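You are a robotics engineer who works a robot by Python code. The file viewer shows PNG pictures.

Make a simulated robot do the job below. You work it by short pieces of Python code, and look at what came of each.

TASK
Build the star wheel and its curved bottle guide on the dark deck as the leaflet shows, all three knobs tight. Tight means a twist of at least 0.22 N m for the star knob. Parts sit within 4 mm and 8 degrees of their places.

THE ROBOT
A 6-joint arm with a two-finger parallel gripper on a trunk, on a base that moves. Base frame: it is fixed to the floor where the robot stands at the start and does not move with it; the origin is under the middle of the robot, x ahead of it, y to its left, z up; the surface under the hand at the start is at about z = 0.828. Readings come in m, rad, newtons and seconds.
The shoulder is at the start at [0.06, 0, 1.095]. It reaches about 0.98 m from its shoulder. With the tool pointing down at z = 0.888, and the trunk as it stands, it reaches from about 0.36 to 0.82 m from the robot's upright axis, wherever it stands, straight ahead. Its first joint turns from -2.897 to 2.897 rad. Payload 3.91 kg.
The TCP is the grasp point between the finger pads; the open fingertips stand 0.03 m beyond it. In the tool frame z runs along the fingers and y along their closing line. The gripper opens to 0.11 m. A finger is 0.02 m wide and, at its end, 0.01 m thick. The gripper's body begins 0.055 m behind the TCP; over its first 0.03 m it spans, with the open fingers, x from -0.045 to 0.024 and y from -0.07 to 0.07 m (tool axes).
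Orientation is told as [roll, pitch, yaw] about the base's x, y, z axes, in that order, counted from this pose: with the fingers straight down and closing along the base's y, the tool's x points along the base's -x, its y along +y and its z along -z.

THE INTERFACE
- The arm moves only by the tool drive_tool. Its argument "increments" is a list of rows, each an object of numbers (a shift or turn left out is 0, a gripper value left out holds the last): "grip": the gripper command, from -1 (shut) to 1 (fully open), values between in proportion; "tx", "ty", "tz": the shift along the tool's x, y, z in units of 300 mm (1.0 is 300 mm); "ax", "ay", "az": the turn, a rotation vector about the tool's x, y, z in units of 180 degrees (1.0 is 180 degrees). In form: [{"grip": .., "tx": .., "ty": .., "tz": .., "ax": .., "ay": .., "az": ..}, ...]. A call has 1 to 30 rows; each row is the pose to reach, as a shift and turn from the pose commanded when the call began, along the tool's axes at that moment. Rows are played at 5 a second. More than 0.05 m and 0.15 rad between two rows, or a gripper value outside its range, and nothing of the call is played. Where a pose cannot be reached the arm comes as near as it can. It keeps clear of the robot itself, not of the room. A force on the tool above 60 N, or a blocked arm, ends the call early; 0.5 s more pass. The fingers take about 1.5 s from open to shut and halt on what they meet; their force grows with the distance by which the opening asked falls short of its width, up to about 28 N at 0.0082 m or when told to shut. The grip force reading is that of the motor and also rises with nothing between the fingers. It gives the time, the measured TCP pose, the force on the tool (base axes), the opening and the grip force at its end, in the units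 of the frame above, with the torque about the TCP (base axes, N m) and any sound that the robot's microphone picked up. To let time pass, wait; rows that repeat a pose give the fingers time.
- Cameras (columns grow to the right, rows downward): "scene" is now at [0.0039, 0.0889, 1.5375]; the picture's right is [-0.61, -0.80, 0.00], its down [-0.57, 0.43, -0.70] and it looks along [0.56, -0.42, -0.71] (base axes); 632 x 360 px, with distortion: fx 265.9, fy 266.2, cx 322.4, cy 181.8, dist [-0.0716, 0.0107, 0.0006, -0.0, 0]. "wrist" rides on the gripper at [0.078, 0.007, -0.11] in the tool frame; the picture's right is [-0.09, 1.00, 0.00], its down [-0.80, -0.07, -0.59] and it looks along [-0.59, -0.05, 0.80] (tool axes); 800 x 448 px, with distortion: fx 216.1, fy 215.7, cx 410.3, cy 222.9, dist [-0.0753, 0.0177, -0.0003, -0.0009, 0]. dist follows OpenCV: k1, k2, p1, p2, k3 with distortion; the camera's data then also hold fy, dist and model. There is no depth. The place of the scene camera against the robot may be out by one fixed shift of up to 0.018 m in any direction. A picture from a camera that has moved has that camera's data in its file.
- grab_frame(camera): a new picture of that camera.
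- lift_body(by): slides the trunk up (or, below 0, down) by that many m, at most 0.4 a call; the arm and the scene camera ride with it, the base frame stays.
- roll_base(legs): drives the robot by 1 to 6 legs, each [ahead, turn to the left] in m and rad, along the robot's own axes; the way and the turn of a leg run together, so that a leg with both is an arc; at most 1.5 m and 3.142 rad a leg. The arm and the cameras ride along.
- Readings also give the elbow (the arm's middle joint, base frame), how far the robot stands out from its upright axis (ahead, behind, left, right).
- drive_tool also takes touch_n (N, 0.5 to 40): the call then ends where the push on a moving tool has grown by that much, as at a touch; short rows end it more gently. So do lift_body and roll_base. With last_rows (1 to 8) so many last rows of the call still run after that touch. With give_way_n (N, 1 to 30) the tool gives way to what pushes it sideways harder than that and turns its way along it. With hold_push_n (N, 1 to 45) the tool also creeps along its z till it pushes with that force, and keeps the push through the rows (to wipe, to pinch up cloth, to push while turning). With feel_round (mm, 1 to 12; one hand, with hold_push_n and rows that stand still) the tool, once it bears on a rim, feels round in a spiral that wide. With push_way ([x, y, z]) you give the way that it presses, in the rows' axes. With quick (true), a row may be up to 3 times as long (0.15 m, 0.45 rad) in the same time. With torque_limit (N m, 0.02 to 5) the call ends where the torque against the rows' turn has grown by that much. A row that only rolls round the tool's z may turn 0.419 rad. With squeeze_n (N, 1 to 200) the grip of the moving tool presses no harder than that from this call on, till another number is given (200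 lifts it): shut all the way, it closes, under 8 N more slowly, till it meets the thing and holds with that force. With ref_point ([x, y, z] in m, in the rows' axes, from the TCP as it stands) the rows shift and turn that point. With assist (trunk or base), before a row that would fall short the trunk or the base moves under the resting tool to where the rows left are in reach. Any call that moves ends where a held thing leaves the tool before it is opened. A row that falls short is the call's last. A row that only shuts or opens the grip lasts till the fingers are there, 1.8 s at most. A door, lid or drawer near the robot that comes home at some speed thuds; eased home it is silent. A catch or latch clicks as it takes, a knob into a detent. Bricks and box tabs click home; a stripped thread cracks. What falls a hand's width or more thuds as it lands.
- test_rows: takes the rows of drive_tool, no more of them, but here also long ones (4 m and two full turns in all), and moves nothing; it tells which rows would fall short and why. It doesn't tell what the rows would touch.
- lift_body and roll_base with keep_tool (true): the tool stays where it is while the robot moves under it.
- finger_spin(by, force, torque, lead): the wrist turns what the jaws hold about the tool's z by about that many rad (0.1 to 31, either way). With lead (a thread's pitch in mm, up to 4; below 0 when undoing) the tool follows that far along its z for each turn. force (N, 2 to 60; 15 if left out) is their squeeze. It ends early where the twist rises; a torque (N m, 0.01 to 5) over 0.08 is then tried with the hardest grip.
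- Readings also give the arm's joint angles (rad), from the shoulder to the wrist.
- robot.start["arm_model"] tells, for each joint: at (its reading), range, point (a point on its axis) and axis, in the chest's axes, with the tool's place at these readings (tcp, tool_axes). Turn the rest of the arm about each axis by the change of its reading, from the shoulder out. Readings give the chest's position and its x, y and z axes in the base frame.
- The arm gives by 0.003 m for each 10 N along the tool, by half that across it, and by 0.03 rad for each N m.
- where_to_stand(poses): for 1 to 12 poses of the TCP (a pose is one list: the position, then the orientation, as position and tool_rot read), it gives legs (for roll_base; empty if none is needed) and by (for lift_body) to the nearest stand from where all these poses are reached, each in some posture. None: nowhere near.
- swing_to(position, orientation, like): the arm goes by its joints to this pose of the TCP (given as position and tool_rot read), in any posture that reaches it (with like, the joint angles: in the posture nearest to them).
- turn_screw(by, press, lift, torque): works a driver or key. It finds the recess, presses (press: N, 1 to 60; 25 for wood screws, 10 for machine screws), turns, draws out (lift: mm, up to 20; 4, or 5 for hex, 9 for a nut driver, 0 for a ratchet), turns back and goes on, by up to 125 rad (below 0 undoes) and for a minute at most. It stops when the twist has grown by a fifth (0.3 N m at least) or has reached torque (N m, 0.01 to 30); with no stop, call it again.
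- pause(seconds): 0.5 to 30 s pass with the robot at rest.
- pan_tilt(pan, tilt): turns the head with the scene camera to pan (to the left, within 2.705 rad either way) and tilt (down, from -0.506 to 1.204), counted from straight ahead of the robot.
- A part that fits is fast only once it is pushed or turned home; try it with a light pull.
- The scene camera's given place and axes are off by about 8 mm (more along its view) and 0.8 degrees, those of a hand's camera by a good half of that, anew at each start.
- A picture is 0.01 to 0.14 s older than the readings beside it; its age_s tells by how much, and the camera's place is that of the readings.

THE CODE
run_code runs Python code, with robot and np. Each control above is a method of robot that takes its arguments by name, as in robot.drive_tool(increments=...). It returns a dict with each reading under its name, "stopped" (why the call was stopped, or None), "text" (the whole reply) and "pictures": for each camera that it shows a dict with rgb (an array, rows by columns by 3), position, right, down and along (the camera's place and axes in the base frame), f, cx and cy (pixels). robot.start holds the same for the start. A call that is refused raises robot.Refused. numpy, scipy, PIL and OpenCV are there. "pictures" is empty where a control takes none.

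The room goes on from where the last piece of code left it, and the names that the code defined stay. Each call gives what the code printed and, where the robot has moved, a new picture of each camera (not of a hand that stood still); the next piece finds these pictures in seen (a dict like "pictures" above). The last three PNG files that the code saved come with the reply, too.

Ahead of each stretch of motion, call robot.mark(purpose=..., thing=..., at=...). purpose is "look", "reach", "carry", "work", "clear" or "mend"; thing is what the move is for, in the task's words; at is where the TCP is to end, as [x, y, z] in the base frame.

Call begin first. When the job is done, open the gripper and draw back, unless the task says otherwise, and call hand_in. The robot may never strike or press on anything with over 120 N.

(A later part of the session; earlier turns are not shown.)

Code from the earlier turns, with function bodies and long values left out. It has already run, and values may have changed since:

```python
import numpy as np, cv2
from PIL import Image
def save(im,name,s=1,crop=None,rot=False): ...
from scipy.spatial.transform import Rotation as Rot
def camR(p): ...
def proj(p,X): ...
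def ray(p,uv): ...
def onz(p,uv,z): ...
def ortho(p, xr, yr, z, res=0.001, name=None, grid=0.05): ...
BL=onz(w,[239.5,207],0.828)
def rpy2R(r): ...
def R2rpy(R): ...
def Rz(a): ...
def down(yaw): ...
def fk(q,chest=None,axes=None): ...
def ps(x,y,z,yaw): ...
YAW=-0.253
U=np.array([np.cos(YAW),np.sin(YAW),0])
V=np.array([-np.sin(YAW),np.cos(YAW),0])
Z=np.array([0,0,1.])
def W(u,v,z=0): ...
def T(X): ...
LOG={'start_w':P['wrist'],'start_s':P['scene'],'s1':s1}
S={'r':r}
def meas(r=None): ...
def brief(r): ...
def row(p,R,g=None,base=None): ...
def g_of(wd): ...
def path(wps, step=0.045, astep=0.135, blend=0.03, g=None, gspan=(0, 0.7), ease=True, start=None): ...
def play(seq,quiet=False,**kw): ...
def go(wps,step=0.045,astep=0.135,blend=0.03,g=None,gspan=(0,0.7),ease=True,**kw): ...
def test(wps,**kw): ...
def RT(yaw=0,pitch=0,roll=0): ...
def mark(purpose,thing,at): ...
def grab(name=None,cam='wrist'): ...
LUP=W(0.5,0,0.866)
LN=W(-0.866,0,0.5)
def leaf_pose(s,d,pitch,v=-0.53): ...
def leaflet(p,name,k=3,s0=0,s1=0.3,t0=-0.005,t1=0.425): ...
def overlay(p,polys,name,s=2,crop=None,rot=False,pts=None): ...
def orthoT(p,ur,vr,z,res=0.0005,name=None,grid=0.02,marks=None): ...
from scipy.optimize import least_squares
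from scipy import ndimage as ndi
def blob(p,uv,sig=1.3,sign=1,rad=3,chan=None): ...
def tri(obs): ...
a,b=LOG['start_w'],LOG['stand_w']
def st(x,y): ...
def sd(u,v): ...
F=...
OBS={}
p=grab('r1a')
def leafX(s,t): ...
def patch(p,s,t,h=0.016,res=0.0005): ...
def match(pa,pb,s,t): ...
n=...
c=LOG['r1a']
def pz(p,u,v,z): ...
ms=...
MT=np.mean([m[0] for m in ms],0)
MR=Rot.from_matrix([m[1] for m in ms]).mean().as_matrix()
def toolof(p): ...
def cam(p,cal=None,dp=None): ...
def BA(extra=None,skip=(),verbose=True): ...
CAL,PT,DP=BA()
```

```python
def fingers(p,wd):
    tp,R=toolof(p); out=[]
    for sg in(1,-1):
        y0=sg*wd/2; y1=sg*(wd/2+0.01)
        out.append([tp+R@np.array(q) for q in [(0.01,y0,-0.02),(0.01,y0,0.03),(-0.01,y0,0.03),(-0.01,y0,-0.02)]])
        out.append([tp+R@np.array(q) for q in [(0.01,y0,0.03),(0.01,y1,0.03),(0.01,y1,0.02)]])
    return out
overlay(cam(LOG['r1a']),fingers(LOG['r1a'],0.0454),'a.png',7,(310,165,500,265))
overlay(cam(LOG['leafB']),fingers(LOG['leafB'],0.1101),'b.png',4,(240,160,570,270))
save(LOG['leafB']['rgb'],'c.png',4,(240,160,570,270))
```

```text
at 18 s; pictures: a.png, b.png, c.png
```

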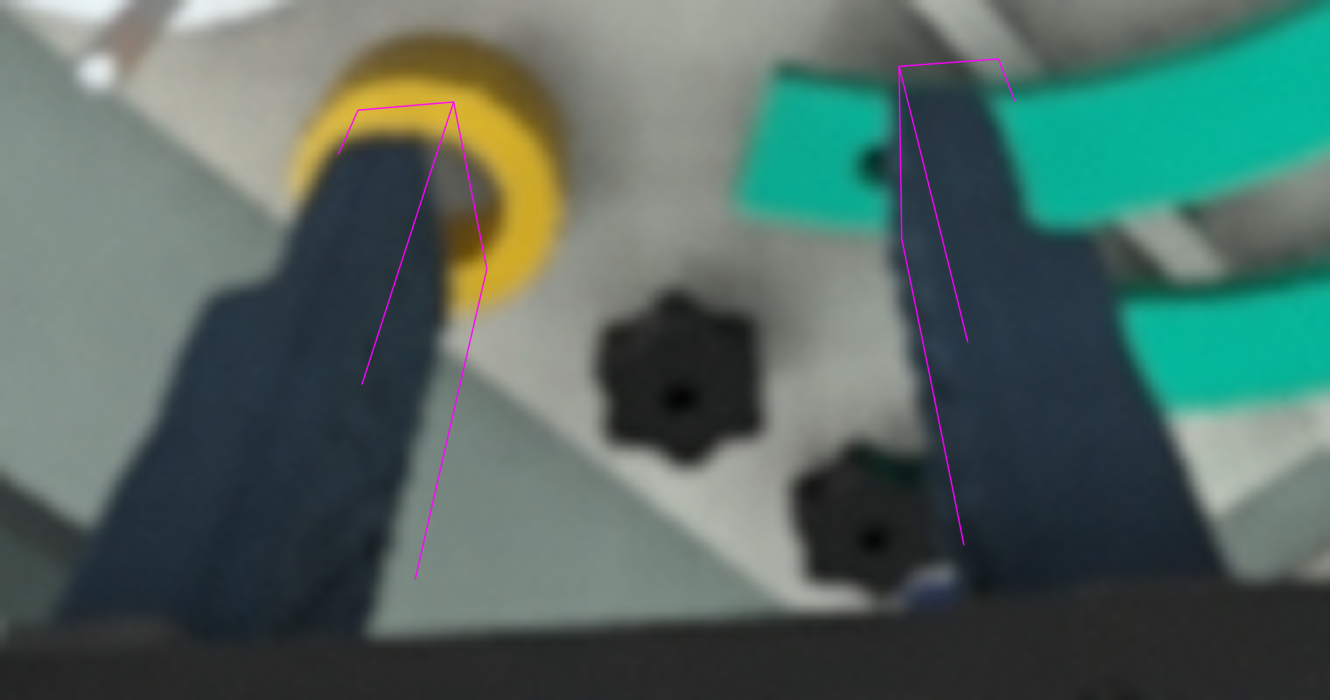

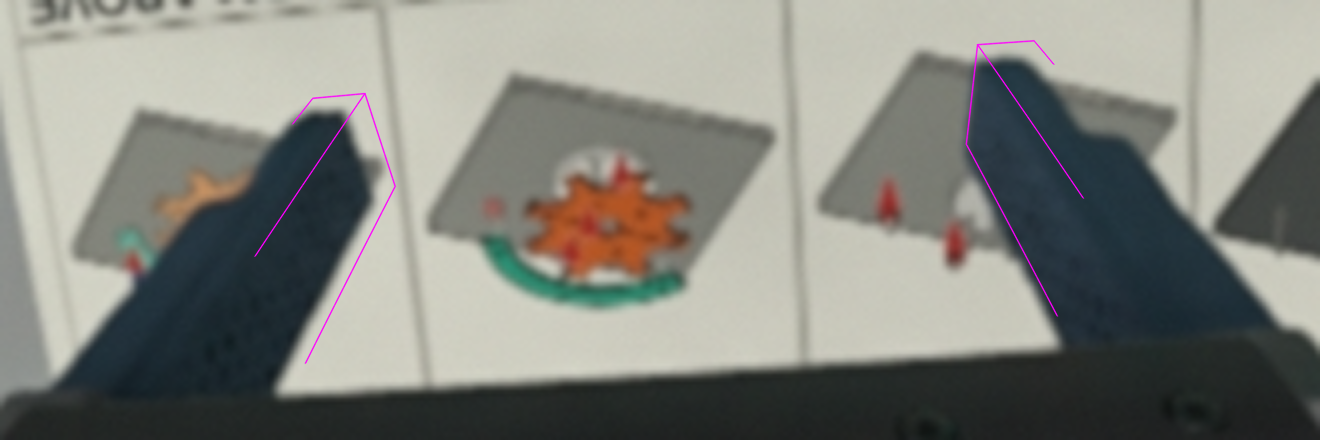

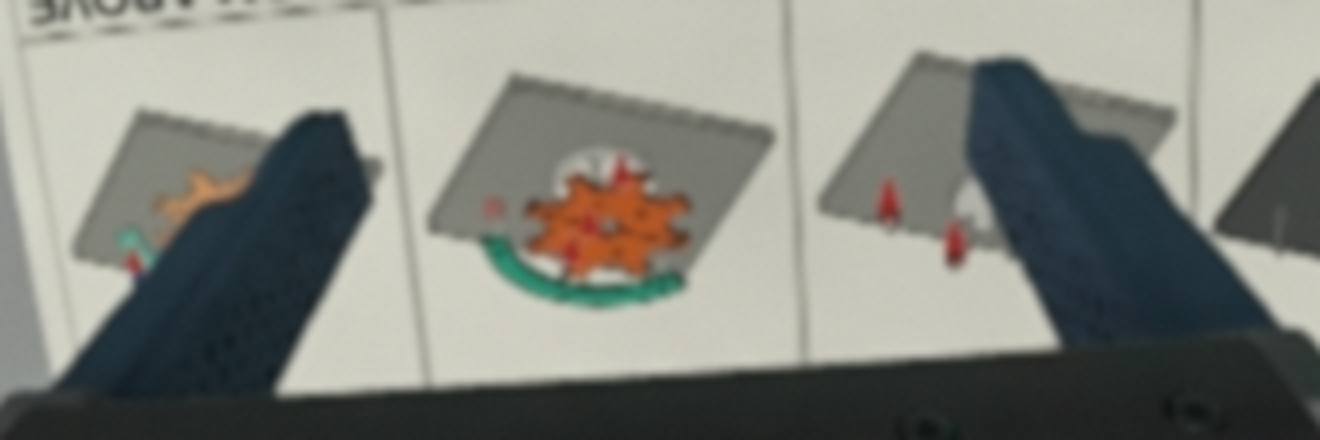

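```python
def c4(x,y): return [240+(x+.5)/4-.5,160+(y+.5)/4-.5]
def c7(x,y): return [310+(x+.5)/7-.5,165+(y+.5)/7-.5]
FO=[(0.1101,-1,1,c4(343,111)),(0.1101,-1,-1,c4(374,198)),(0.1101,1,1,c4(977,61)),(0.1101,1,-1,c4(966,156)),(0.0454,-1,1,c7(422,133)),(0.0454,1,1,c7(893,87))]
def toolcam(cal=None):
    cal=CAL if cal is None else cal
    C=MR@Rot.from_rotvec(cal[3:]).as_matrix().T
    q={k:LOG['r1a'][k] for k in('f','fy','cx','cy','dist')}; q.update(position=MT+cal[:3],right=C[0],down=C[1],along=C[2]); return q
def fing_res(cal,X=None,gap=0.0012,hw=0.0095,zt=0.0295,sig=0.6):
    q=toolcam(cal)
    return np.concatenate([(proj(q,np.array([[sx*hw,sy*(wd/2+gap),zt]]))[0]-uv)/sig for wd,sy,sx,uv in FO])
print(np.round(fing_res(CAL)*0.6,1))
so=least_squares(lambda x:fing_res(np.r_[x[:3],CAL[3:]],gap=x[3],hw=x[4]),[0,0,0,0.001,0.01],x_scale=0.001); print(np.round(so.x*1000,2),np.round(so.fun*.6,2))
CAL,PT,DP=BA(extra=fing_res)
print(np.round(fing_res(CAL)*0.6,1))
for k,X in PT.items():
    if not k.startswith('lf'): print(k,np.round(T(X)*1000,1))
```

```text
[ 3.8 -3.4  3.3 -3.1  1.8 -3.4  1.8 -3.4  2.8 -3.4  2.6 -2.2]
[-4.17  4.95  2.41  0.92  9.51] [ 0.11 -0.28  0.04  0.18  0.05 -0.33  0.06 -0.17 -0.18 -0.31 -0.08  0.91]
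cal [-3.58  4.85  1.72  2.88  1.35 -2.64] +- [0.31 0.26 0.47 1.13 1.41 0.99]
leafA 38 rms 0.05 [ 0.1  1.2  0.2  0.5 -0.3  0.7]
leafB 55 rms 0.04 [-0.4 -0.5 -0.  -0.4  0.3 -0.5]
r1a 47 rms 0.07 [-0.  -0.1 -0.1  0.3  1.  -0.2]
stand_w 20 rms 0.15 [ 0.2 -0.1 -0.1  0.  -0.7  0.1]
start_w 30 rms 0.11 [-0.1  0.3  0.   0.4 -0.5  0.7]
[ 0.1 -0.4 -0.  -0.1  0.  -0.2 -0.  -0.2 -0.4 -0.4  0.2  0.9]
scrFL [650.5  31.7 842. ]
scrFR [ 649.  -289.5  842.8]
postM [ 632.3 -129.4  906.5]
spin [ 491.2 -127.8  925. ]
b1 [ 538.2 -359.1  854.3]
k1 [ 478.4 -362.5  853.3]
wash [ 510.3 -459.9  835.6]
g1L [ 591.6 -377.1  852.6]
g1M [ 643.4 -488.6  851.9]
g2L [ 657.2 -378.4  851.7]
g2R [ 656.2 -597.3  853. ]
b2 [ 433.7 -415.3  854.8]
b3 [ 517.8 -524.   853. ]
peg1 [ 429.7 -352.6  837.3]
b4 [ 472.2 -525.   852.8]
b5 [ 396.6 -531.3  851.7]
r1 [ 521.7 -580.   842.4]
pegr [ 428.6 -536.6  834.8]
peg4 [ 429.4 -490.8  838.1]
at 18 s; pictures: none, as the robot has not moved
```

```python
def circ(u,v,z,r,n=48,a0=0,a1=2*np.pi):
    a=np.linspace(a0,a1,n); return (u+r*np.cos(a))[:,None]*U+(v+r*np.sin(a))[:,None]*V+z*Z
def lin(p):
    if '_l' not in p: p['_l']=ndi.gaussian_filter(p['rgb'].astype(np.float32),(0.5,0.5,0))
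    return p['_l']
def find_edges(p,uv,nrm,rng=3.0,chan=None):
    ts=np.arange(-rng-0.5,rng+0.51,0.25); Q=(uv[:,None,:]+ts[None,:,None]*nrm[:,None,:]).astype(np.float32)
    im=lin(p)
    pr=np.stack([ndi.map_coordinates(im[...,c],[Q[...,1],Q[...,0]],order=3,prefilter=False,mode='nearest') for c in range(3)],-1)
    d=pr[:,4:]-pr[:,:-4]; tt=ts[2:-2]
    g=np.linalg.norm(d,axis=-1) if chan is None else np.maximum(d@np.array(chan,float),0)
    i=g.argmax(1); ok=(i>0)&(i<len(tt)-1); i=np.clip(i,1,len(tt)-2); k=np.arange(len(i))
    den=g[k,i-1]-2*g[k,i]+g[k,i+1]; o=np.where(den<-1e-9,0.5*(g[k,i-1]-g[k,i+1])/np.minimum(den,-1e-9),0)
    ok&=(uv[:,0]>3)&(uv[:,0]<p['rgb'].shape[1]-4)&(uv[:,1]>3)&(uv[:,1]<p['rgb'].shape[0]-4)
    return tt[i]+0.25*o,g[k,i]*ok
def fit(model,x0,views,free=None,iters=(4,2.5,1.5,1.5),gmin=8,prior=None,verbose=True,mask=None):
    # model(x,p)-> list of (polyline, chan); polyline normal = left of travel in picture
    x=np.array(x0,float); free=list(range(len(x))) if free is None else list(free)
    for rng in iters:
        E=[]
        for p in views:
            for j,(pl,chan) in enumerate(model(x,p)):
                uv=proj(p,pl); t=np.gradient(uv,axis=0); n=np.stack([t[:,1],-t[:,0]],1); n/=np.linalg.norm(n,axis=1,keepdims=True)+1e-12
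                d,g=find_edges(p,uv,n,rng,chan); ok=g>gmin
                if mask is not None: ok&=mask(p,uv)
                E.append((uv+d[:,None]*n,n,ok))
        def res(y):
            xx=x.copy(); xx[free]=y; out=[]; i=0
            for p in views:
                for pl,chan in model(xx,p):
                    e,n,ok=E[i]; i+=1; out.append((((proj(p,pl)-e)*n).sum(1))[ok])
            if prior is not None: out.append(prior(xx))
            return np.concatenate(out)
        so=least_squares(res,x[free],loss='cauchy',f_scale=0.4,x_scale=0.001); x[free]=so.x
    if verbose: print('   fit',np.round(x*1000,2),'n',len(so.fun),'med|e| %.2f'%np.median(np.abs(so.fun)))
    return x
def cyl_model(rh=True,chan=None,bottom=True):
    # x=(u,v,ztop,r,zbot,rhole)
    def m(x,p):
        c=T(p['position']); a=np.arctan2(x[1]-c[1],x[0]-c[0]); h=np.pi/2-0.15
        out=[(circ(x[0],x[1],x[2],x[3],20,a-h,a+h),chan)]
        if bottom: out.append((circ(x[0],x[1],x[4],x[3],20,a+np.pi-h+.2,a+np.pi+h-.2),chan))
        if rh: out.append((circ(x[0],x[1],x[2],x[5],20)[::-1],None))
        return out
    return m
def showfit(p,model,x,name=None,s=10,m=14):
    pls=[pl for pl,_ in model(x,p)]; uv=np.concatenate([proj(p,pl) for pl in pls]); H,Wd=p['rgb'].shape[:2]
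    cr=(max(int(uv[:,0].min()-m),0),max(int(uv[:,1].min()-m),0),min(int(uv[:,0].max()+m),Wd),min(int(uv[:,1].max()+m),H))
    return overlay(p,pls,name,s,cr)
def tile(ims,name):
    h=max(i.shape[0] for i in ims); Image.fromarray(np.concatenate([np.pad(i,((0,h-i.shape[0]),(0,4),(0,0))) for i in ims],1)).save(name)
def C(k): return cam(LOG[k])
RED=(-1,0.5,0.5); BLUE=(0.7,0.3,-1)
vs=[C('r1a'),C('stand_w')]
mr=cyl_model(chan=RED); mb=cyl_model(chan=BLUE)
xr1=fit(mr,[.5215,-.5795,.845,.0115,.831,.004],vs)
xr2=fit(mr,[.4286,-.5366,.845,.0115,.831,.004],vs)
xb=fit(mb,[.5178,-.524,.854,.009,.831,.004],vs)
xb=fit(mb,[.4722,-.525,.854,.009,.831,.004],vs)
tile([showfit(p,mr,xr1,s=8) for p in vs]+[showfit(p,mb,xb,s=8) for p in vs],'a.png')
```

```text
fit [  519.6   -577.36   853.44 -1411.59   831.       3.52] n 30 med|e| 0.07
   fit [ 430.22 -536.09  845.11   11.66  831.      2.34] n 27 med|e| 0.06
   fit [ 517.64 -523.8   853.41    8.69  831.      4.05] n 39 med|e| 0.08
   fit [ 472.47 -524.92  852.76    8.99  831.      4.07] n 40 med|e| 0.10
code7:10: RuntimeWarning: invalid value encountered in cast
  cv2.polylines(im,[np.round(uv*16).astype(np.int32)],False,(255,0,255),1,cv2.LINE_AA,4)
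at 18 s; pictures: none, as the robot has not moved
```

```python
RED=(1,-0.5,-0.5); BLUE=(-0.7,-0.3,1)
mr=cyl_model(chan=RED); mb=cyl_model(chan=BLUE)
xr1=fit(mr,[.5215,-.5795,.845,.0115,.831,.004],vs)
xr2=fit(mr,[.4286,-.5366,.845,.0115,.831,.004],vs)
xb=fit(mb,[.5178,-.524,.854,.009,.831,.004],vs)
xb=fit(mb,[.4722,-.525,.854,.009,.831,.004],vs)
tile([showfit(p,mr,xr1,s=8) for p in vs]+[showfit(p,mb,xb,s=8) for p in vs],'a.png')
```

```text
fit [ 521.68 -579.68  841.94   11.36  837.42    3.7 ] n 116 med|e| 0.10
   fit [ 429.18 -536.46  841.86   11.86  833.34    2.02] n 112 med|e| 0.21
   fit [ 518.08 -523.81  852.77    9.04  831.37    4.02] n 118 med|e| 0.21
   fit [ 472.38 -524.87  851.95    9.89  832.03    4.1 ] n 119 med|e| 0.16
at 18 s; pictures: a.png
```

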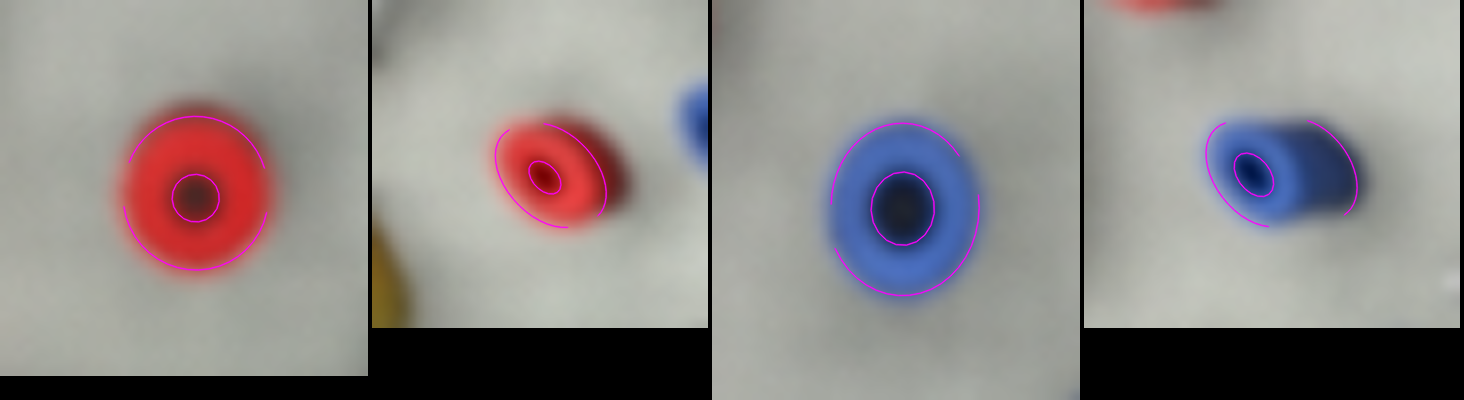

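```python
HIST=[]
def now(name=None):
    p=grab(name); a=toolof(p); b=meas()
    pos=(a[0]+b[0])/2; R=Rot.from_matrix([a[1],b[1]]).mean().as_matrix()
    print('   cam-derived uvz',np.round(T(a[0])*1000,1),'rpy',np.round(R2rpy(Rz(-YAW)@a[1])*1000,1),' minus cmd',np.round(T(a[0]-S['cmd'][0])*1000,1),np.round(T(Rot.from_matrix(a[1]@S['cmd'][1].T).as_rotvec())*1000,1))
    HIST.append((S['cmd'],a,b,S['r']['joint angles']))
    return cam(p)
S['cmd']=toolof(LOG['r1a'])
r=go([(W(0.5217,-0.5797,0.895),RT(-0.7))])
p=now('r1b')
xr1=fit(mr,[.5217,-.5797,.842,.012,.828,.004],[p,C('r1a'),C('stand_w')],free=[0,1,2,3,5])
x_=fit(mr,xr1,[p],free=[0,1,3,5])
tile([showfit(p,mr,xr1,s=8,m=50)],'a.png')
```

```text
t=18.8 uvz [ 0.5218 -0.5788  0.8947] rpy(table) [ 0.008  0.003 -0.699] F [-0.4  0.8 -0.1] M [ 0.01 -0.02 -0.03] w 0.0454 gf 0.0 q [0.777, 0.738, 0.0, 1.73, 0.009, 0.679, -0.096] chest z 1.0952 stopped: None
   >> joints allow a turn about the tool's z of: [2.967, -2.793]
   meas-cmd mm [ 0.1  0.9 -0.3] mrad [ 8.1 -2.9  1. ]
   cam-derived uvz [ 522.  -580.   893.2] rpy [   5.2    2.8 -699. ]  minus cmd [ 0.3 -0.3 -1.8] [ 5.8 -1.2  1. ]
   fit [ 522.04 -580.49  841.83   11.05  828.      3.96] n 158 med|e| 0.32
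   fit [ 521.93 -580.89  841.83   11.46  828.      4.11] n 54 med|e| 0.07
at 19 s; pictures: scene, wrist, a.png
```

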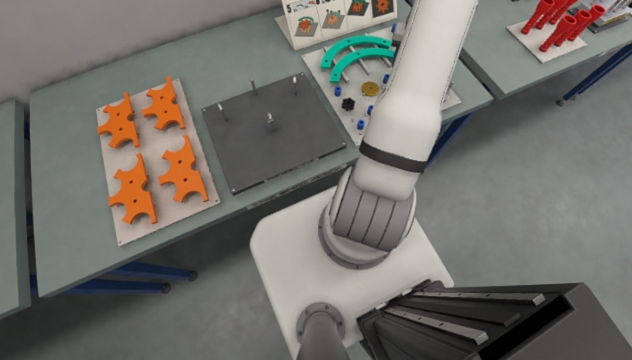

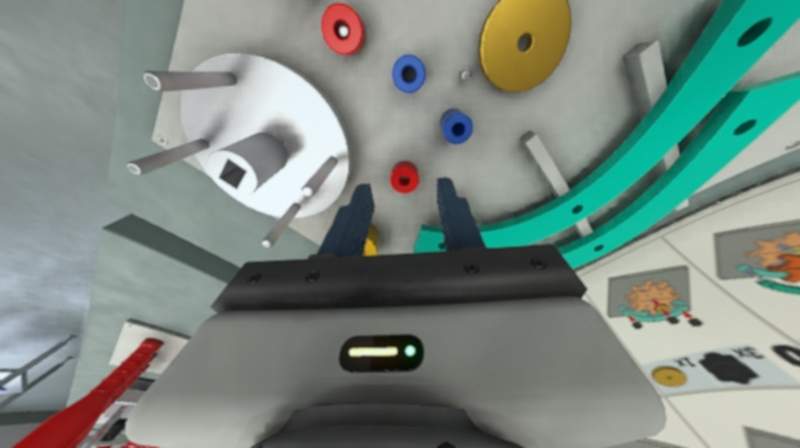

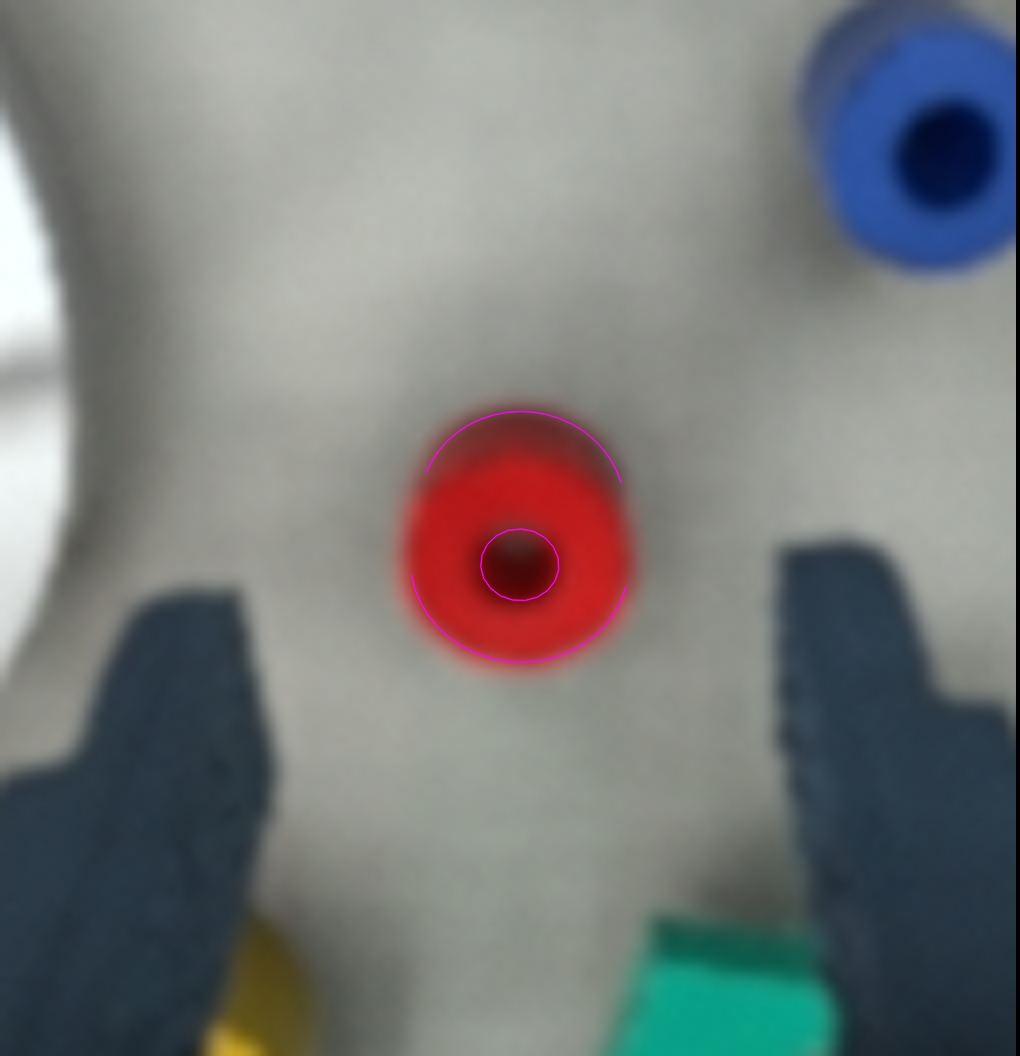

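```python
for i in range(3):
    q=robot.grab_frame(camera='wrist'); pp=q['pictures']['wrist']; a_=toolof(pp); print(np.round(T(a_[0])*1000,2),np.round(R2rpy(Rz(-YAW)@a_[1])*1000,1),pp['age_s'],q['taken'],np.abs(pp['rgb'].astype(int)-LOG['r1b']['rgb']).mean())
print(q['text'])
a_=toolof(seen['wrist']); print(np.round(T(a_[0])*1000,2))
if 'wrist' in r['pictures']: a_=toolof(r['pictures']['wrist']); print(np.round(T(a_[0])*1000,2))
f=fk(r['joint angles'],r['chest position'],r['chest axes']); print('fk',np.round(T(f[0])*1000,1),np.round(R2rpy(Rz(-YAW)@f[1])*1000,1))
def addobs(view,names,rad=3):
    p=C(view)
    for k,(sg,sig) in names.items():
        uv=proj(p,PT[k][None])[0]; o=blob(p,uv,sign=sg,sig=sig,rad=rad); OBS[k][view]=o; print(k,np.round(o-uv,2),end='; ')
    print()
addobs('r1b',dict(b3=(-1,3.5),b4=(-1,3.5),g1M=(-1,2.5),g1L=(-1,5),peg4=(1,2),pegr=(1,2.2),wash=(-1,4)) if False else dict(b3=(-1,3.5),b4=(-1,3.5),g1M=(-1,2.5),pegr=(1,2.2),wash=(-1,4)))
for k in [k for k in OBS if k.startswith('lf')]:
    ref='leafB' if 'leafB' in OBS[k] and list(OBS[k])[0]=='leafB' else 'leafA'
    d=ray(LOG[ref],OBS[k][ref]); X=LOG[ref]['position']+d*((BL-LOG[ref]['position'])@LN)/(d@LN)
    m=match(LOG[ref],LOG['r1b'],(X-BL)@LUP/(LUP@LUP),-(X-BL)@V)
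    if m is not None: OBS[k]['r1b']=m
CAL,PT,DP=BA(extra=fing_res)
```

```text
[ 522.   -580.03  893.22] [   5.2    2.8 -699. ] 0.041  6.3802529761904765
[ 522.   -580.03  893.22] [   5.2    2.8 -699. ] 0.041  4.786020275297619
[ 522.   -580.03  893.22] [   5.2    2.8 -699. ] 0.041  14.069270833333333
taken
[ 522.   -580.03  893.22]
fk [ 521.3 -579.1  895.1] [   6.3    5.  -700.5]
b3 [-1.05  0.89]; b4 [-2.02  1.29]; g1M [-1.85  0.1 ]; pegr [-1.15  2.2 ]; wash [-2.26  2.08]; 
cal [-3.42  4.89  1.65  3.21  0.89 -2.91] +- [0.3  0.25 0.44 1.02 1.26 1.01]
leafA 38 rms 0.05 [ 0.1  0.9  0.2  0.4 -0.3  0.7]
leafB 55 rms 0.05 [-0.4 -0.8 -0.1 -0.5  0.4 -0.5]
r1a 47 rms 0.10 [-0.1 -0.6 -0.2 -0.   1.2  0.1]
r1b 14 rms 0.09 [ 0.2  0.4  0.2  0.2 -0.2 -0.2]
stand_w 20 rms 0.14 [ 0.2 -0.  -0.1  0.1 -0.5 -0.1]
start_w 30 rms 0.11 [-0.3  0.5 -0.   0.9 -0.6  0.5]
at 19 s; pictures: none, as the robot has not moved
```

```python
def grip(g,n=1,**kw):
    p,R=S['cmd']; return play([(p,R,g)]*n,**kw)
r=go([(W(0.5217,-0.5800,0.8625),RT(-0.7))],step=0.012,touch_n=4)
r=grip(-1)
p=now('r1c')
save(p['rgb'],'a.png',8,(340,140,480,250))
```

```text
t=20.5 uvz [ 0.5208 -0.579   0.8631] rpy(table) [ 0.005  0.003 -0.7  ] F [-0.2  1.   0.1] M [ 0.02  0.05 -0.01] w 0.0454 gf 0.0 q [0.777, 0.796, 0.0, 1.726, 0.01, 0.623, -0.098] chest z 1.0951 stopped: None
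   >> joints allow a turn about the tool's z of: [2.967, -2.793]
   meas-cmd mm [-0.9  1.   0.6] mrad [ 5.8 -0.9 -0. ]
t=21.6 uvz [ 0.5211 -0.579   0.8627] rpy(table) [ 0.005  0.003 -0.7  ] F [-1.2  0.1 -0.1] M [0.02 0.01 0.05] w 0.0214 gf 28.2 q [0.777, 0.798, 0.0, 1.726, 0.009, 0.623, -0.098] chest z 1.0951 stopped: None
   >> mean force: [-0.15, 0.05, -0.13]
   >> joints allow a turn about the tool's z of: [2.967, -2.793]
   meas-cmd mm [-0.6  1.   0.2] mrad [ 5.8 -0.9 -0. ]
   cam-derived uvz [ 523.4 -579.2  861.7] rpy [   4.1    2.7 -699.9]  minus cmd [ 1.7  0.8 -0.8] [ 4.9 -0.6  0.1]
at 22 s; pictures: scene, wrist, a.png
```

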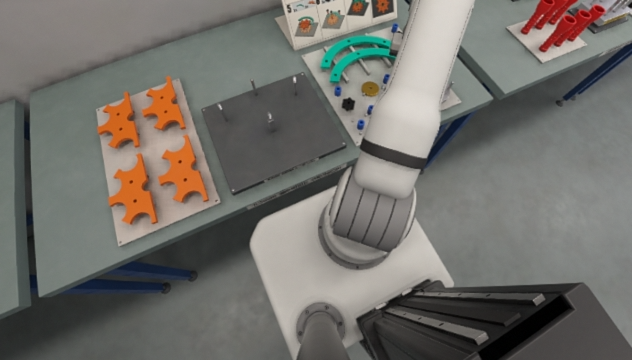

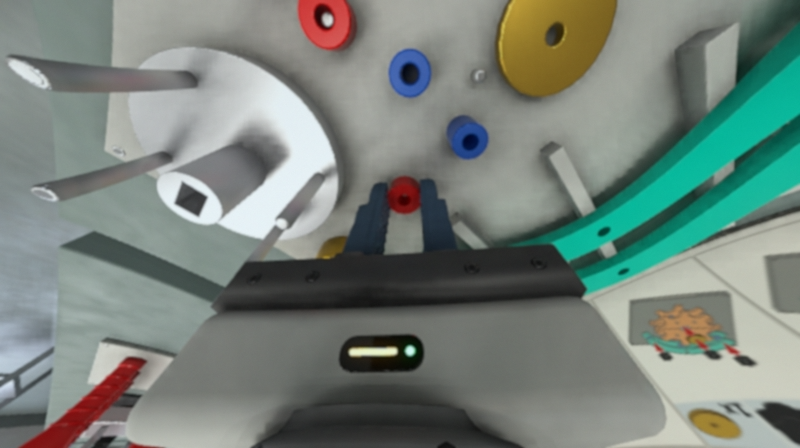

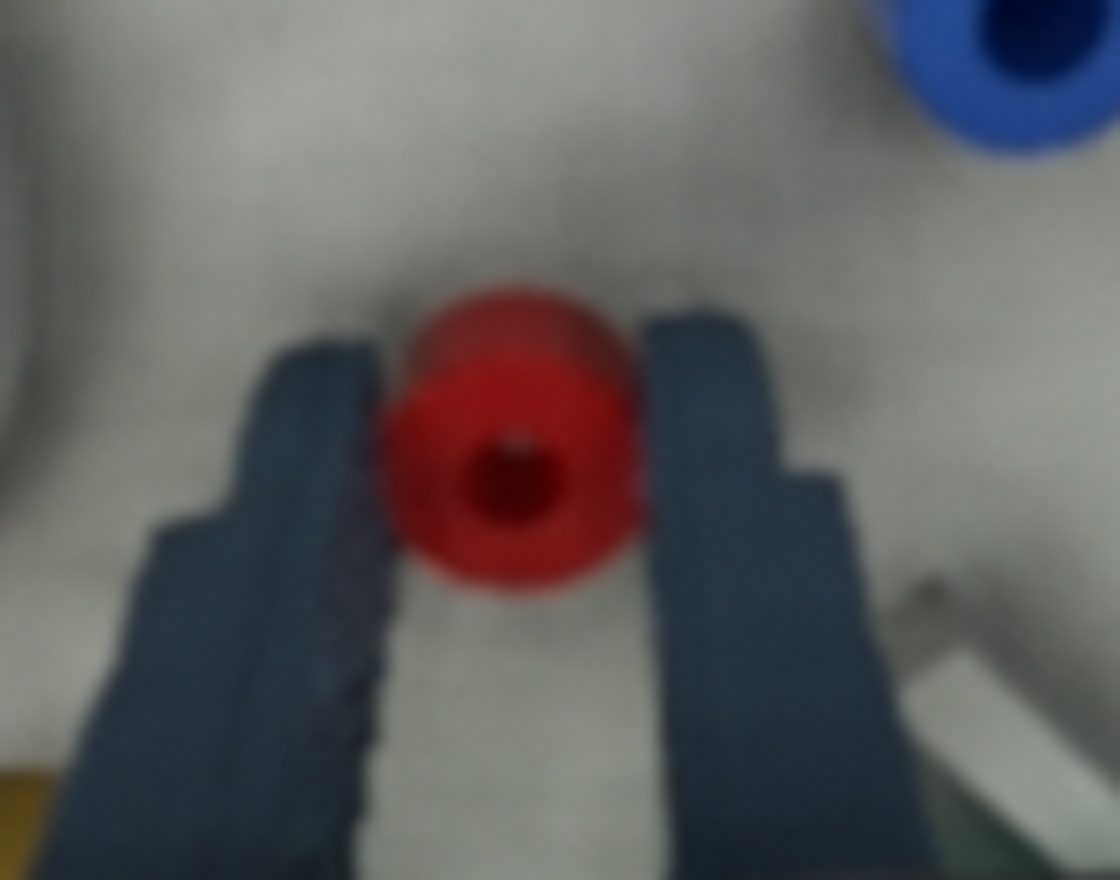

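```python
def hole_model(x,p): return [(circ(x[0],x[1],x[2],x[3],28),None)]
def cobs(p,X,r,iters=(3,2,1.5)):
    t=T(X); x=fit(hole_model,[t[0],t[1],t[2],r],[p],free=[0,1,3],iters=iters,verbose=False)
    return proj(p,W(*x[:3])[None])[0],x
ims=[]
for view,feats in dict(r1a=['b3','b4','g1M','g1L','g2L','wash','b5'],r1b=['b3','b4','g1M','g1L','g2L','wash'],r1c=['b3','b4','g1M','wash']).items():
    p=C(view)
    for k in feats:
        o,x=cobs(p,PT[k],0.004); print(view,k,np.round(x*1000,1),np.round(o-OBS[k].get(view,o),2)); OBS[k][view]=o
addobs('r1c',dict(pegr=(1,2.8)),rad=4)
def addleaf(view):
    for k in [k for k in OBS if k.startswith('lf')]:
        ref=list(OBS[k])[0]
        d=ray(LOG[ref],OBS[k][ref]); X=LOG[ref]['position']+d*((BL-LOG[ref]['position'])@LN)/(d@LN)
        m=match(LOG[ref],LOG[view],(X-BL)@LUP/(LUP@LUP),-(X-BL)@V)
        if m is not None: OBS[k][view]=m
addleaf('r1c')
def BA(extra=None,skip=(),verbose=True,sp=0.0008,sr=0.002,src='cam'):
    names=[k for k,o in OBS.items() if len(o)>1 and k not in skip]; views=sorted({v for k in names for v in OBS[k]})
    X0=np.array([tri([(cam(LOG[v]),uv) for v,uv in OBS[k].items()])[0] for k in names])
    idx={v:[i for i,k in enumerate(names) if v in OBS[k]] for v in views}; uvs={v:np.array([OBS[names[i]][v] for i in idx[v]]) for v in views}
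    nv=len(views); off={}
    for v in views:
        a=toolof(LOG[v]); b=LOG[v]['tool']; off[v]=np.r_[b[0]-a[0],Rot.from_matrix(b[1]@a[1].T).as_rotvec()]
    wt={'cam':0,'read':1,'mid':0.5}[src]
    def res(x):
        cal=x[:6]; D=x[6:6+6*nv].reshape(nv,6); X=x[6+6*nv:].reshape(-1,3); out=[cal[:3]/0.003,cal[3:]/0.006]
        for i,v in enumerate(views):
            k=2 if v=='start_w' else 1; d=D[i]-wt*off[v]
            out+=[d[:3]/(sp*k),d[3:]/(sr*k),((proj(cam(LOG[v],cal,D[i]),X[idx[v]])-uvs[v])/0.2).ravel()]
        if extra: out.append(extra(cal,dict(zip(names,X))))
        return np.concatenate(out)
    so=least_squares(res,np.r_[CAL,np.zeros(6*nv),X0.ravel()],loss='soft_l1',f_scale=1.5,x_scale=0.001,max_nfev=30)
    x=so.x; cov=np.linalg.inv(so.jac.T@so.jac); D=x[6:6+6*nv].reshape(nv,6); X=x[6+6*nv:].reshape(-1,3)
    if verbose:
        print(src,'cost %.1f'%so.cost,'cal',np.round(x[:6]*1000,2),'+-',np.round(np.sqrt(np.diag(cov)[:6])*1000,2))
        for i,v in enumerate(views):
            e=proj(cam(LOG[v],x[:6],D[i]),X[idx[v]])-uvs[v]; print('  ',v,len(e),'rms %.2f'%np.sqrt((e**2).mean()),'-cam',np.round(D[i]*1000,1),'-read',np.round((D[i]-off[v])*1000,1))
    return x[:6],dict(zip(names,X)),dict(zip(views,D))
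for src in('cam','read','mid'): out=BA(extra=fing_res,src=src)
```

```text
r1a b3 [ 517.8 -523.8  852.8    4. ] [-0.07 -0.29]
r1a b4 [ 472.5 -524.9  851.9    4.1] [0.13 0.2 ]
r1a g1M [ 643.6 -488.4  851.1    4. ] [-0.32 -0.37]
r1a g1L [ 592.3 -378.   852.     4.4] [-1.34  1.62]
r1a g2L [ 657.7 -377.9  851.2    4.2] [-0.06 -0.06]
r1a wash [ 510.7 -460.7  834.8    4.4] [-0.52  1.3 ]
r1a b5 [ 395.8 -530.5  851.     4.2] [-0.38 -1.64]
r1b b3 [ 517.7 -525.   852.8    4.3] [-0.24  0.09]
r1b b4 [ 472.7 -526.1  851.9    4.4] [1.24 1.2 ]
r1b g1M [ 642.9 -489.6  851.1    4.2] [-0.01 -0.14]
r1b g1L [ 591.5 -380.2  852.     4.6] [0. 0.]
r1b g2L [ 657.  -379.7  851.2    4.5] [0. 0.]
r1b wash [ 510.7 -462.1  834.8    4.6] [-1.23  2.02]
r1c b3 [ 519.4 -523.4  852.8    4.4] [0. 0.]
r1c b4 [ 474.2 -524.5  851.9    4.5] [0. 0.]
r1c g1M [ 644.8 -488.   851.1    4.4] [0. 0.]
r1c wash [ 512.5 -460.3  834.8    4.6] [0. 0.]
pegr [3.61 0.54]; 
cam cost 34.8 cal [-3.46  4.63  1.71  1.84  1.07 -3.21] +- [0.39 0.36 0.53 1.81 2.02 1.64]
   leafA 38 rms 0.04 -cam [ 0.1  1.1  0.4  0.2 -0.4  1.3] -read [0.4 1.2 0.1 0.7 0.  1.2]
   leafB 55 rms 0.05 -cam [-0.4 -0.4  0.  -1.   0.1 -0.9] -read [ 0.1 -0.6  0.6 -0.7 -0.7 -1.3]
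   r1a 47 rms 0.06 -cam [ 0.4 -0.5 -0.3  0.1  2.1  0.4] -read [ 0.1  0.5  0.5 -0.4  1.   1.5]
   r1b 16 rms 0.07 -cam [ 0.4  0.7  0.1  1.2 -0.  -0.1] -read [ 0.3 -0.5 -1.4 -0.5  2.1 -0.2]
   r1c 10 rms 0.05 -cam [-1.5 -0.3 -0.2  0.  -0.9  0.7] -read [ 0.7 -1.1 -1.2 -0.7 -0.4  0.7]
   stand_w 20 rms 0.13 -cam [ 0.5 -0.4 -0.1 -0.7 -0.5 -1. ] -read [ 1.3 -0.5 -0.1 -1.4 -0.1 -0.6]
   start_w 30 rms 0.11 -cam [ 0.   0.5  0.4  0.4 -0.9  0.2] -read [-0.6 -0.1 -0.1  0.2  0.1 -0.5]
read cost 36.0 cal [-3.57  4.8   1.67  2.55  1.75 -2.37] +- [0.39 0.37 0.52 1.85 2.   1.66]
   leafA 38 rms 0.04 -cam [-0.3  1.2  0.4  0.5 -0.6  1.3] -read [-0.1  1.3  0.1  0.9 -0.1  1.2]
   leafB 55 rms 0.05 -cam [-0.9 -0.3  0.2 -0.4  0.6 -0.8] -read [-0.4 -0.5  0.7 -0.1 -0.3 -1.2]
   r1a 47 rms 0.06 -cam [ 0.  -0.2 -0.   0.8  1.9  0.4] -read [-0.2  0.8  0.8  0.3  0.8  1.5]
   r1b 16 rms 0.07 -cam [-0.1  1.2  0.4  1.9 -0.4 -0.2] -read [-0.2 -0.1 -1.1  0.2  1.8 -0.2]
   r1c 10 rms 0.05 -cam [-2.   0.1  0.2  0.6 -1.3  0.6] -read [ 0.1 -0.6 -0.8 -0.2 -0.7  0.6]
   stand_w 20 rms 0.13 -cam [ 0.3 -0.3  0.1 -0.2 -1.2 -1.1] -read [ 1.  -0.4  0.  -0.8 -0.8 -0.7]
   start_w 30 rms 0.11 -cam [ 0.3  0.3  0.7  1.3 -0.8  0.1] -read [-0.3 -0.3  0.2  1.1  0.2 -0.6]
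mid cost 33.5 cal [-3.51  4.71  1.72  2.2   1.33 -2.84] +- [0.39 0.36 0.52 1.8  1.98 1.63]
   leafA 38 rms 0.04 -cam [-0.1  1.2  0.4  0.4 -0.5  1.3] -read [ 0.2  1.3  0.1  0.8 -0.   1.2]
   leafB 55 rms 0.05 -cam [-0.7 -0.4  0.1 -0.7  0.3 -0.9] -read [-0.1 -0.6  0.7 -0.4 -0.5 -1.2]
   r1a 47 rms 0.06 -cam [ 0.3 -0.4 -0.2  0.5  1.9  0.4] -read [-0.   0.6  0.6 -0.   0.9  1.5]
   r1b 16 rms 0.07 -cam [ 0.2  0.9  0.3  1.6 -0.2 -0.2] -read [ 0.1 -0.3 -1.2 -0.2  1.9 -0.2]
   r1c 10 rms 0.05 -cam [-1.7 -0.1 -0.   0.3 -1.1  0.6] -read [ 0.5 -0.9 -1.  -0.5 -0.6  0.7]
   stand_w 20 rms 0.13 -cam [ 0.4 -0.4  0.  -0.5 -0.9 -1.1] -read [ 1.2 -0.5 -0.1 -1.1 -0.5 -0.6]
   start_w 30 rms 0.11 -cam [ 0.1  0.4  0.5  0.8 -0.9  0.1] -read [-0.4 -0.3  0.   0.6  0.1 -0.5]
at 22 s; pictures: none, as the robot has not moved
```

```python
CAL,PT,DP=BA(extra=fing_res,src='mid',verbose=False)
def offs(p):
    a=toolof(p); b=p['tool']; return np.r_[b[0]-a[0],Rot.from_matrix(b[1]@a[1].T).as_rotvec()]
def C(k):
    p=LOG[k]; d=DP.get(k,0.5*offs(p)); q=cam(p,None,d); tp,R=toolof(p)
    q['tcp']=(tp+d[:3],Rot.from_rotvec(d[3:]).as_matrix()@R); q['key']=k; return q
def incam(p):
    R=RT(0); Cm=MR@Rot.from_rotvec(CAL[3:]).as_matrix().T@R.T
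    q=dict(p); q.update(position=R@(MT+CAL[:3]),right=Cm[0],down=Cm[1],along=Cm[2]); return q
def now(name):
    grab(name); DP.pop(name,None); q=C(name); a=q['tcp']
    print('   mid uvz',np.round(T(a[0])*1000,1),'rpy',np.round(R2rpy(Rz(-YAW)@a[1])*1000,1),' minus cmd',np.round(T(a[0]-S['cmd'][0])*1000,1),np.round(T(Rot.from_matrix(a[1]@S['cmd'][1].T).as_rotvec())*1000,1))
    HIST.append((S['cmd'],a,S['r']['joint angles'])); return q
def held_model(chan,H,r,arc=0.9):
    # x=(u,v,ztop,rhole,dr) in the hand's frame
    def m(x,p):
        return [(circ(x[0],x[1],x[2],r+x[4],20,-arc,arc),chan),(circ(x[0],x[1],x[2]-H,r+x[4],20,np.pi-arc,np.pi+arc),chan),(circ(x[0],x[1],x[2],x[3],24)[::-1],None)]
    return m
xr1=fit(cyl_model(chan=RED),[.5217,-.5797,.842,.012,.828,.004],[C('r1a'),C('r1b'),C('stand_w')],free=[0,1,2,3,5])
q=incam(LOG['r1c']); zt=xr1[2]-C('r1c')['tcp'][0][2]; print(zt,T(C('r1c')['tcp'][0]))
hm=held_model(RED,0.014,0.012)
xh=fit(hm,[0,0,zt,0.0042,0],[q],free=[0,1,3,4])
ims=[showfit(q,hm,xh,s=10)]
mark('carry','red spacer',W(0.581,-0.241,0.876))
r=go([(W(0.522,-0.578,0.93),RT(-0.7)),(W(0.565,-0.33,0.995),RT(-0.1)),(W(0.5815,-0.2415,0.985),RT(0))],blend=0.04)
p=now('r1d')
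xh=fit(hm,xh,[incam(p)],free=[0,1,3,4])
ims.append(showfit(incam(p),hm,xh,s=10)); tile(ims,'a.png')
save(p['rgb'],'b.png',3,(330,30,760,260))
```

```text
fit [ 521.91 -579.92  841.79   11.37  828.      3.97] n 147 med|e| 0.17
-0.019929976608070832 [ 0.52178172 -0.57972076  0.86171775]
   fit [  0.43  -0.42 -19.93   4.22  -0.5 ] n 63 med|e| 0.10
t=24.4 uvz [ 0.5805 -0.242   0.9873] rpy(table) [ 0.005 -0.003  0.001] F [ 0.3 -0.2  0. ] M [ 0.03 -0.02  0.  ] w 0.0215 gf 28.1 q [0.113, 0.391, 0.0, 2.049, 0.009, 0.698, -0.133] chest z 1.0951 stopped: None
   >> joints allow a turn about the tool's z of: [3.142, -2.793]
   meas-cmd mm [-1.  -0.5  2.3] mrad [ 5. -3.  1.]
   mid uvz [ 580.4 -242.2  986.5] rpy [ 5.5 -3.5  0.3]  minus cmd [-1.1 -0.7  1.5] [ 5.5 -3.5  0.4]
   fit [ -0.04  -0.25 -19.93   3.77  -0.56] n 57 med|e| 0.10
at 24 s; pictures: scene, wrist, a.png, b.png
```

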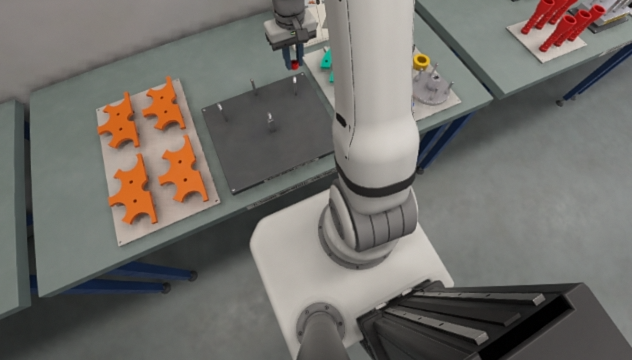

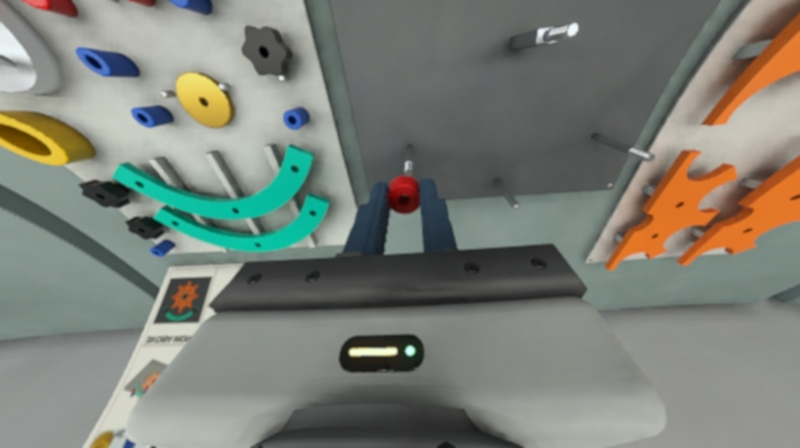

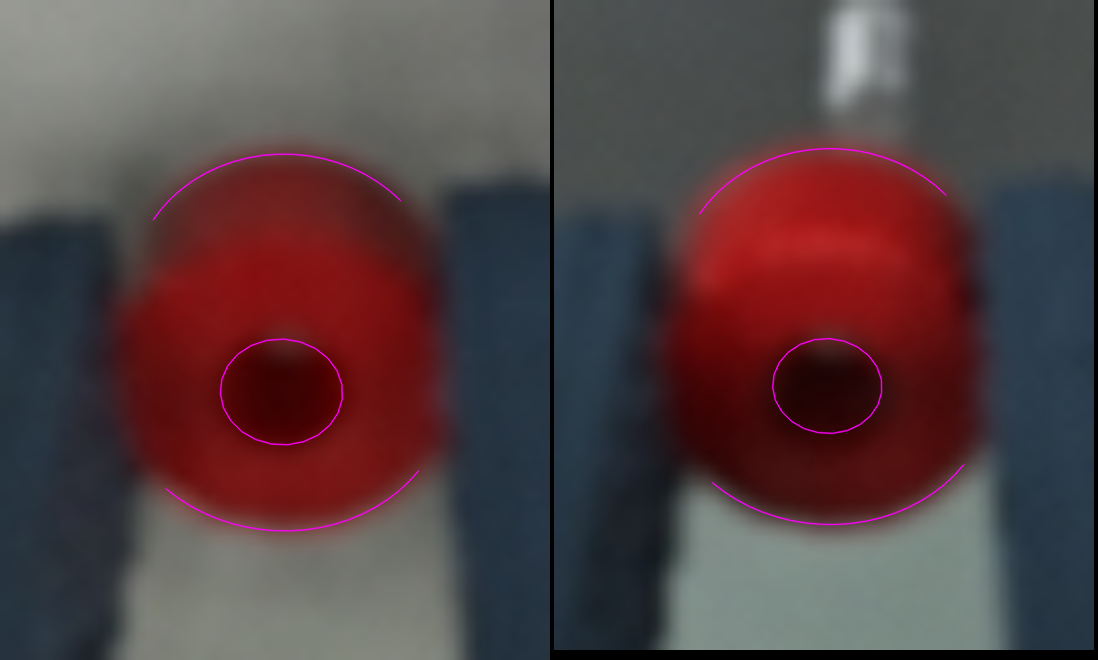

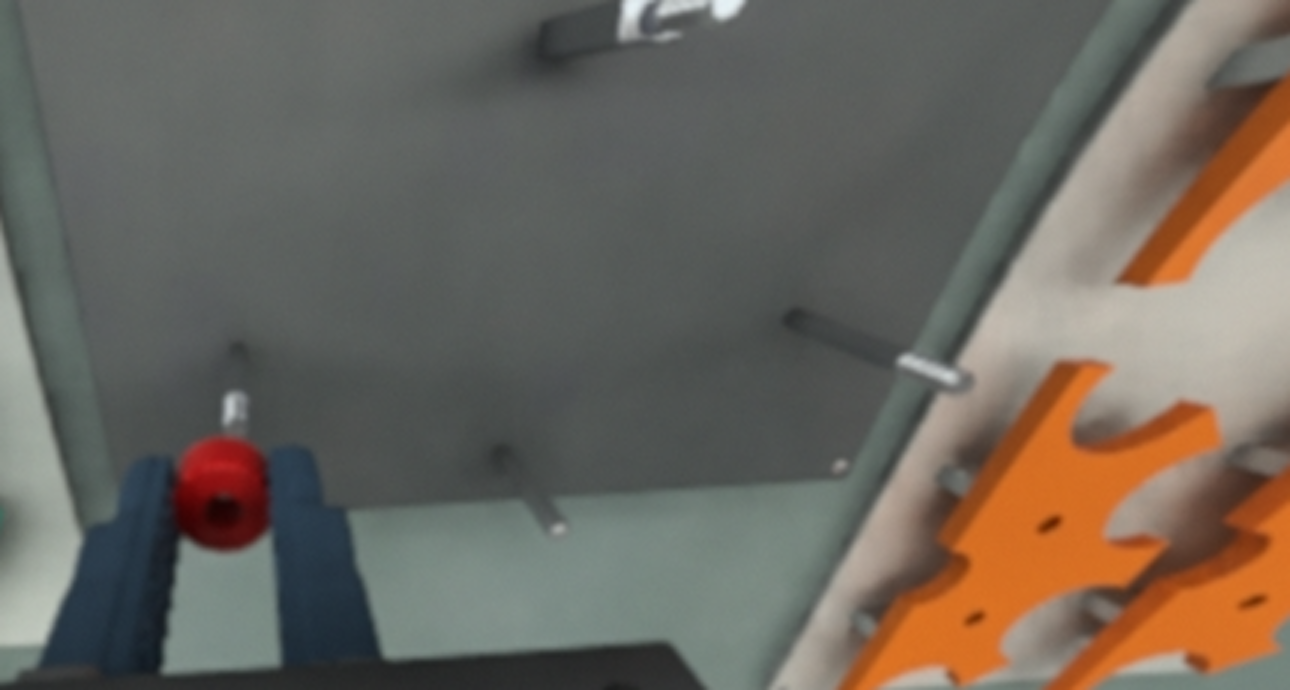

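```python
p=C('r1d')
addobs('r1d',dict(scrFL=(1,1.3),postM=(1,1.3),spin=(1,2.5),g1M=(-1,1.5),g2L=(-1,1.5),g2R=(-1,1.3),k1=(-1,2),b1=(-1,1.8),b3=(-1,1.8),b4=(-1,2.2),wash=(-1,2),g1L=(-1,1.8)),rad=2)
addleaf('r1d')
CAL,PT,DP=BA(extra=fing_res,src='mid')
for k,X in PT.items():
    if not k.startswith('lf'): print(k,np.round(T(X)*1000,1))
def post_lines(u,v,z0,z1,r,p):
    c=T(p['position']); a=np.arctan2(v-c[1],u-c[0]); n=np.array([-np.sin(a),np.cos(a)])
    return [np.linspace(W(u+s*r*n[0],v+s*r*n[1],z0),W(u+s*r*n[0],v+s*r*n[1],z1),14) for s in(1,-1)]
def stretch(p,lo=50,hi=150):
    q=dict(p); q['rgb']=np.clip((p['rgb'].astype(float)-lo)*255/(hi-lo),0,255).astype(np.uint8); return q
save(stretch(LOG['r1d'])['rgb'],'a.png',9,(480,120,660,220))
save(stretch(LOG['r1d'],40,255)['rgb'],'b.png',12,(495,10,595,65))
save(stretch(LOG['r1d'])['rgb'],'c.png',14,(380,135,440,190))
```

```text
scrFL [-0.79  0.64]; postM [-1.    0.53]; spin [-0.98 -0.66]; g1M [-0.58 -0.01]; g2L [-0.6  -0.08]; g2R [-0.32 -0.39]; k1 [-1.14 -0.19]; b1 [-0.38 -0.09]; b3 [-0.37  0.17]; b4 [0.46 0.52]; wash [-1.35  0.  ]; g1L [-1.    0.03]; 
mid cost 42.7 cal [-3.55  4.78  1.68  2.63  1.6  -2.86] +- [0.38 0.31 0.52 1.53 1.89 1.49]
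   leafA 38 rms 0.04 -cam [-0.2  1.2  0.3  0.4 -0.4  1.4] -read [ 0.1  1.3 -0.   0.9  0.   1.3]
   leafB 55 rms 0.05 -cam [-0.8 -0.4  0.1 -0.6  0.3 -0.8] -read [-0.2 -0.6  0.6 -0.3 -0.5 -1.2]
   r1a 47 rms 0.06 -cam [ 0.3 -0.5 -0.1  0.5  1.8  0.6] -read [-0.   0.5  0.7 -0.1  0.8  1.7]
   r1b 16 rms 0.07 -cam [ 0.2  0.8  0.4  1.6 -0.3  0.1] -read [ 0.1 -0.4 -1.1 -0.1  1.9  0. ]
   r1c 10 rms 0.05 -cam [-1.7 -0.3  0.1  0.5 -1.2  0.9] -read [ 0.4 -1.  -0.9 -0.2 -0.7  0.9]
   r1d 15 rms 0.10 -cam [ 0.3  1.   0.7 -1.3  1.1  0.4] -read [ 0.2  0.7 -0.9 -0.7 -0.1 -1. ]
   stand_w 20 rms 0.14 -cam [ 0.2 -0.6 -0.1 -0.4 -1.6 -1.5] -read [ 1.  -0.6 -0.2 -1.  -1.2 -1. ]
   start_w 30 rms 0.13 -cam [ 0.3 -0.4  1.   2.  -0.2  0.2] -read [-0.3 -1.   0.5  1.8  0.9 -0.5]
scrFL [651.8  31.5 841.2]
scrFR [ 649.4 -290.2  842.4]
postM [ 633.  -130.   906.4]
spin [ 491.4 -128.2  925.3]
b1 [ 538.2 -358.9  854.6]
k1 [ 478.4 -362.7  853.4]
wash [ 510.8 -461.1  835.2]
g1L [ 592.3 -378.4  851.8]
g1M [ 643.  -488.7  851.5]
g2L [ 657.2 -378.6  851.7]
g2R [ 656.6 -599.6  851.1]
b2 [ 433.8 -415.4  855. ]
b3 [ 517.7 -524.1  853.1]
peg1 [ 429.8 -352.8  837.5]
b4 [ 472.6 -525.3  852.6]
b5 [ 396.1 -530.9  852.1]
r1 [ 521.7 -580.1  842.8]
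pegr [ 428.4 -537.1  834.5]
peg4 [ 429.4 -491.1  837.9]
at 24 s; pictures: a.png, b.png, c.png
```

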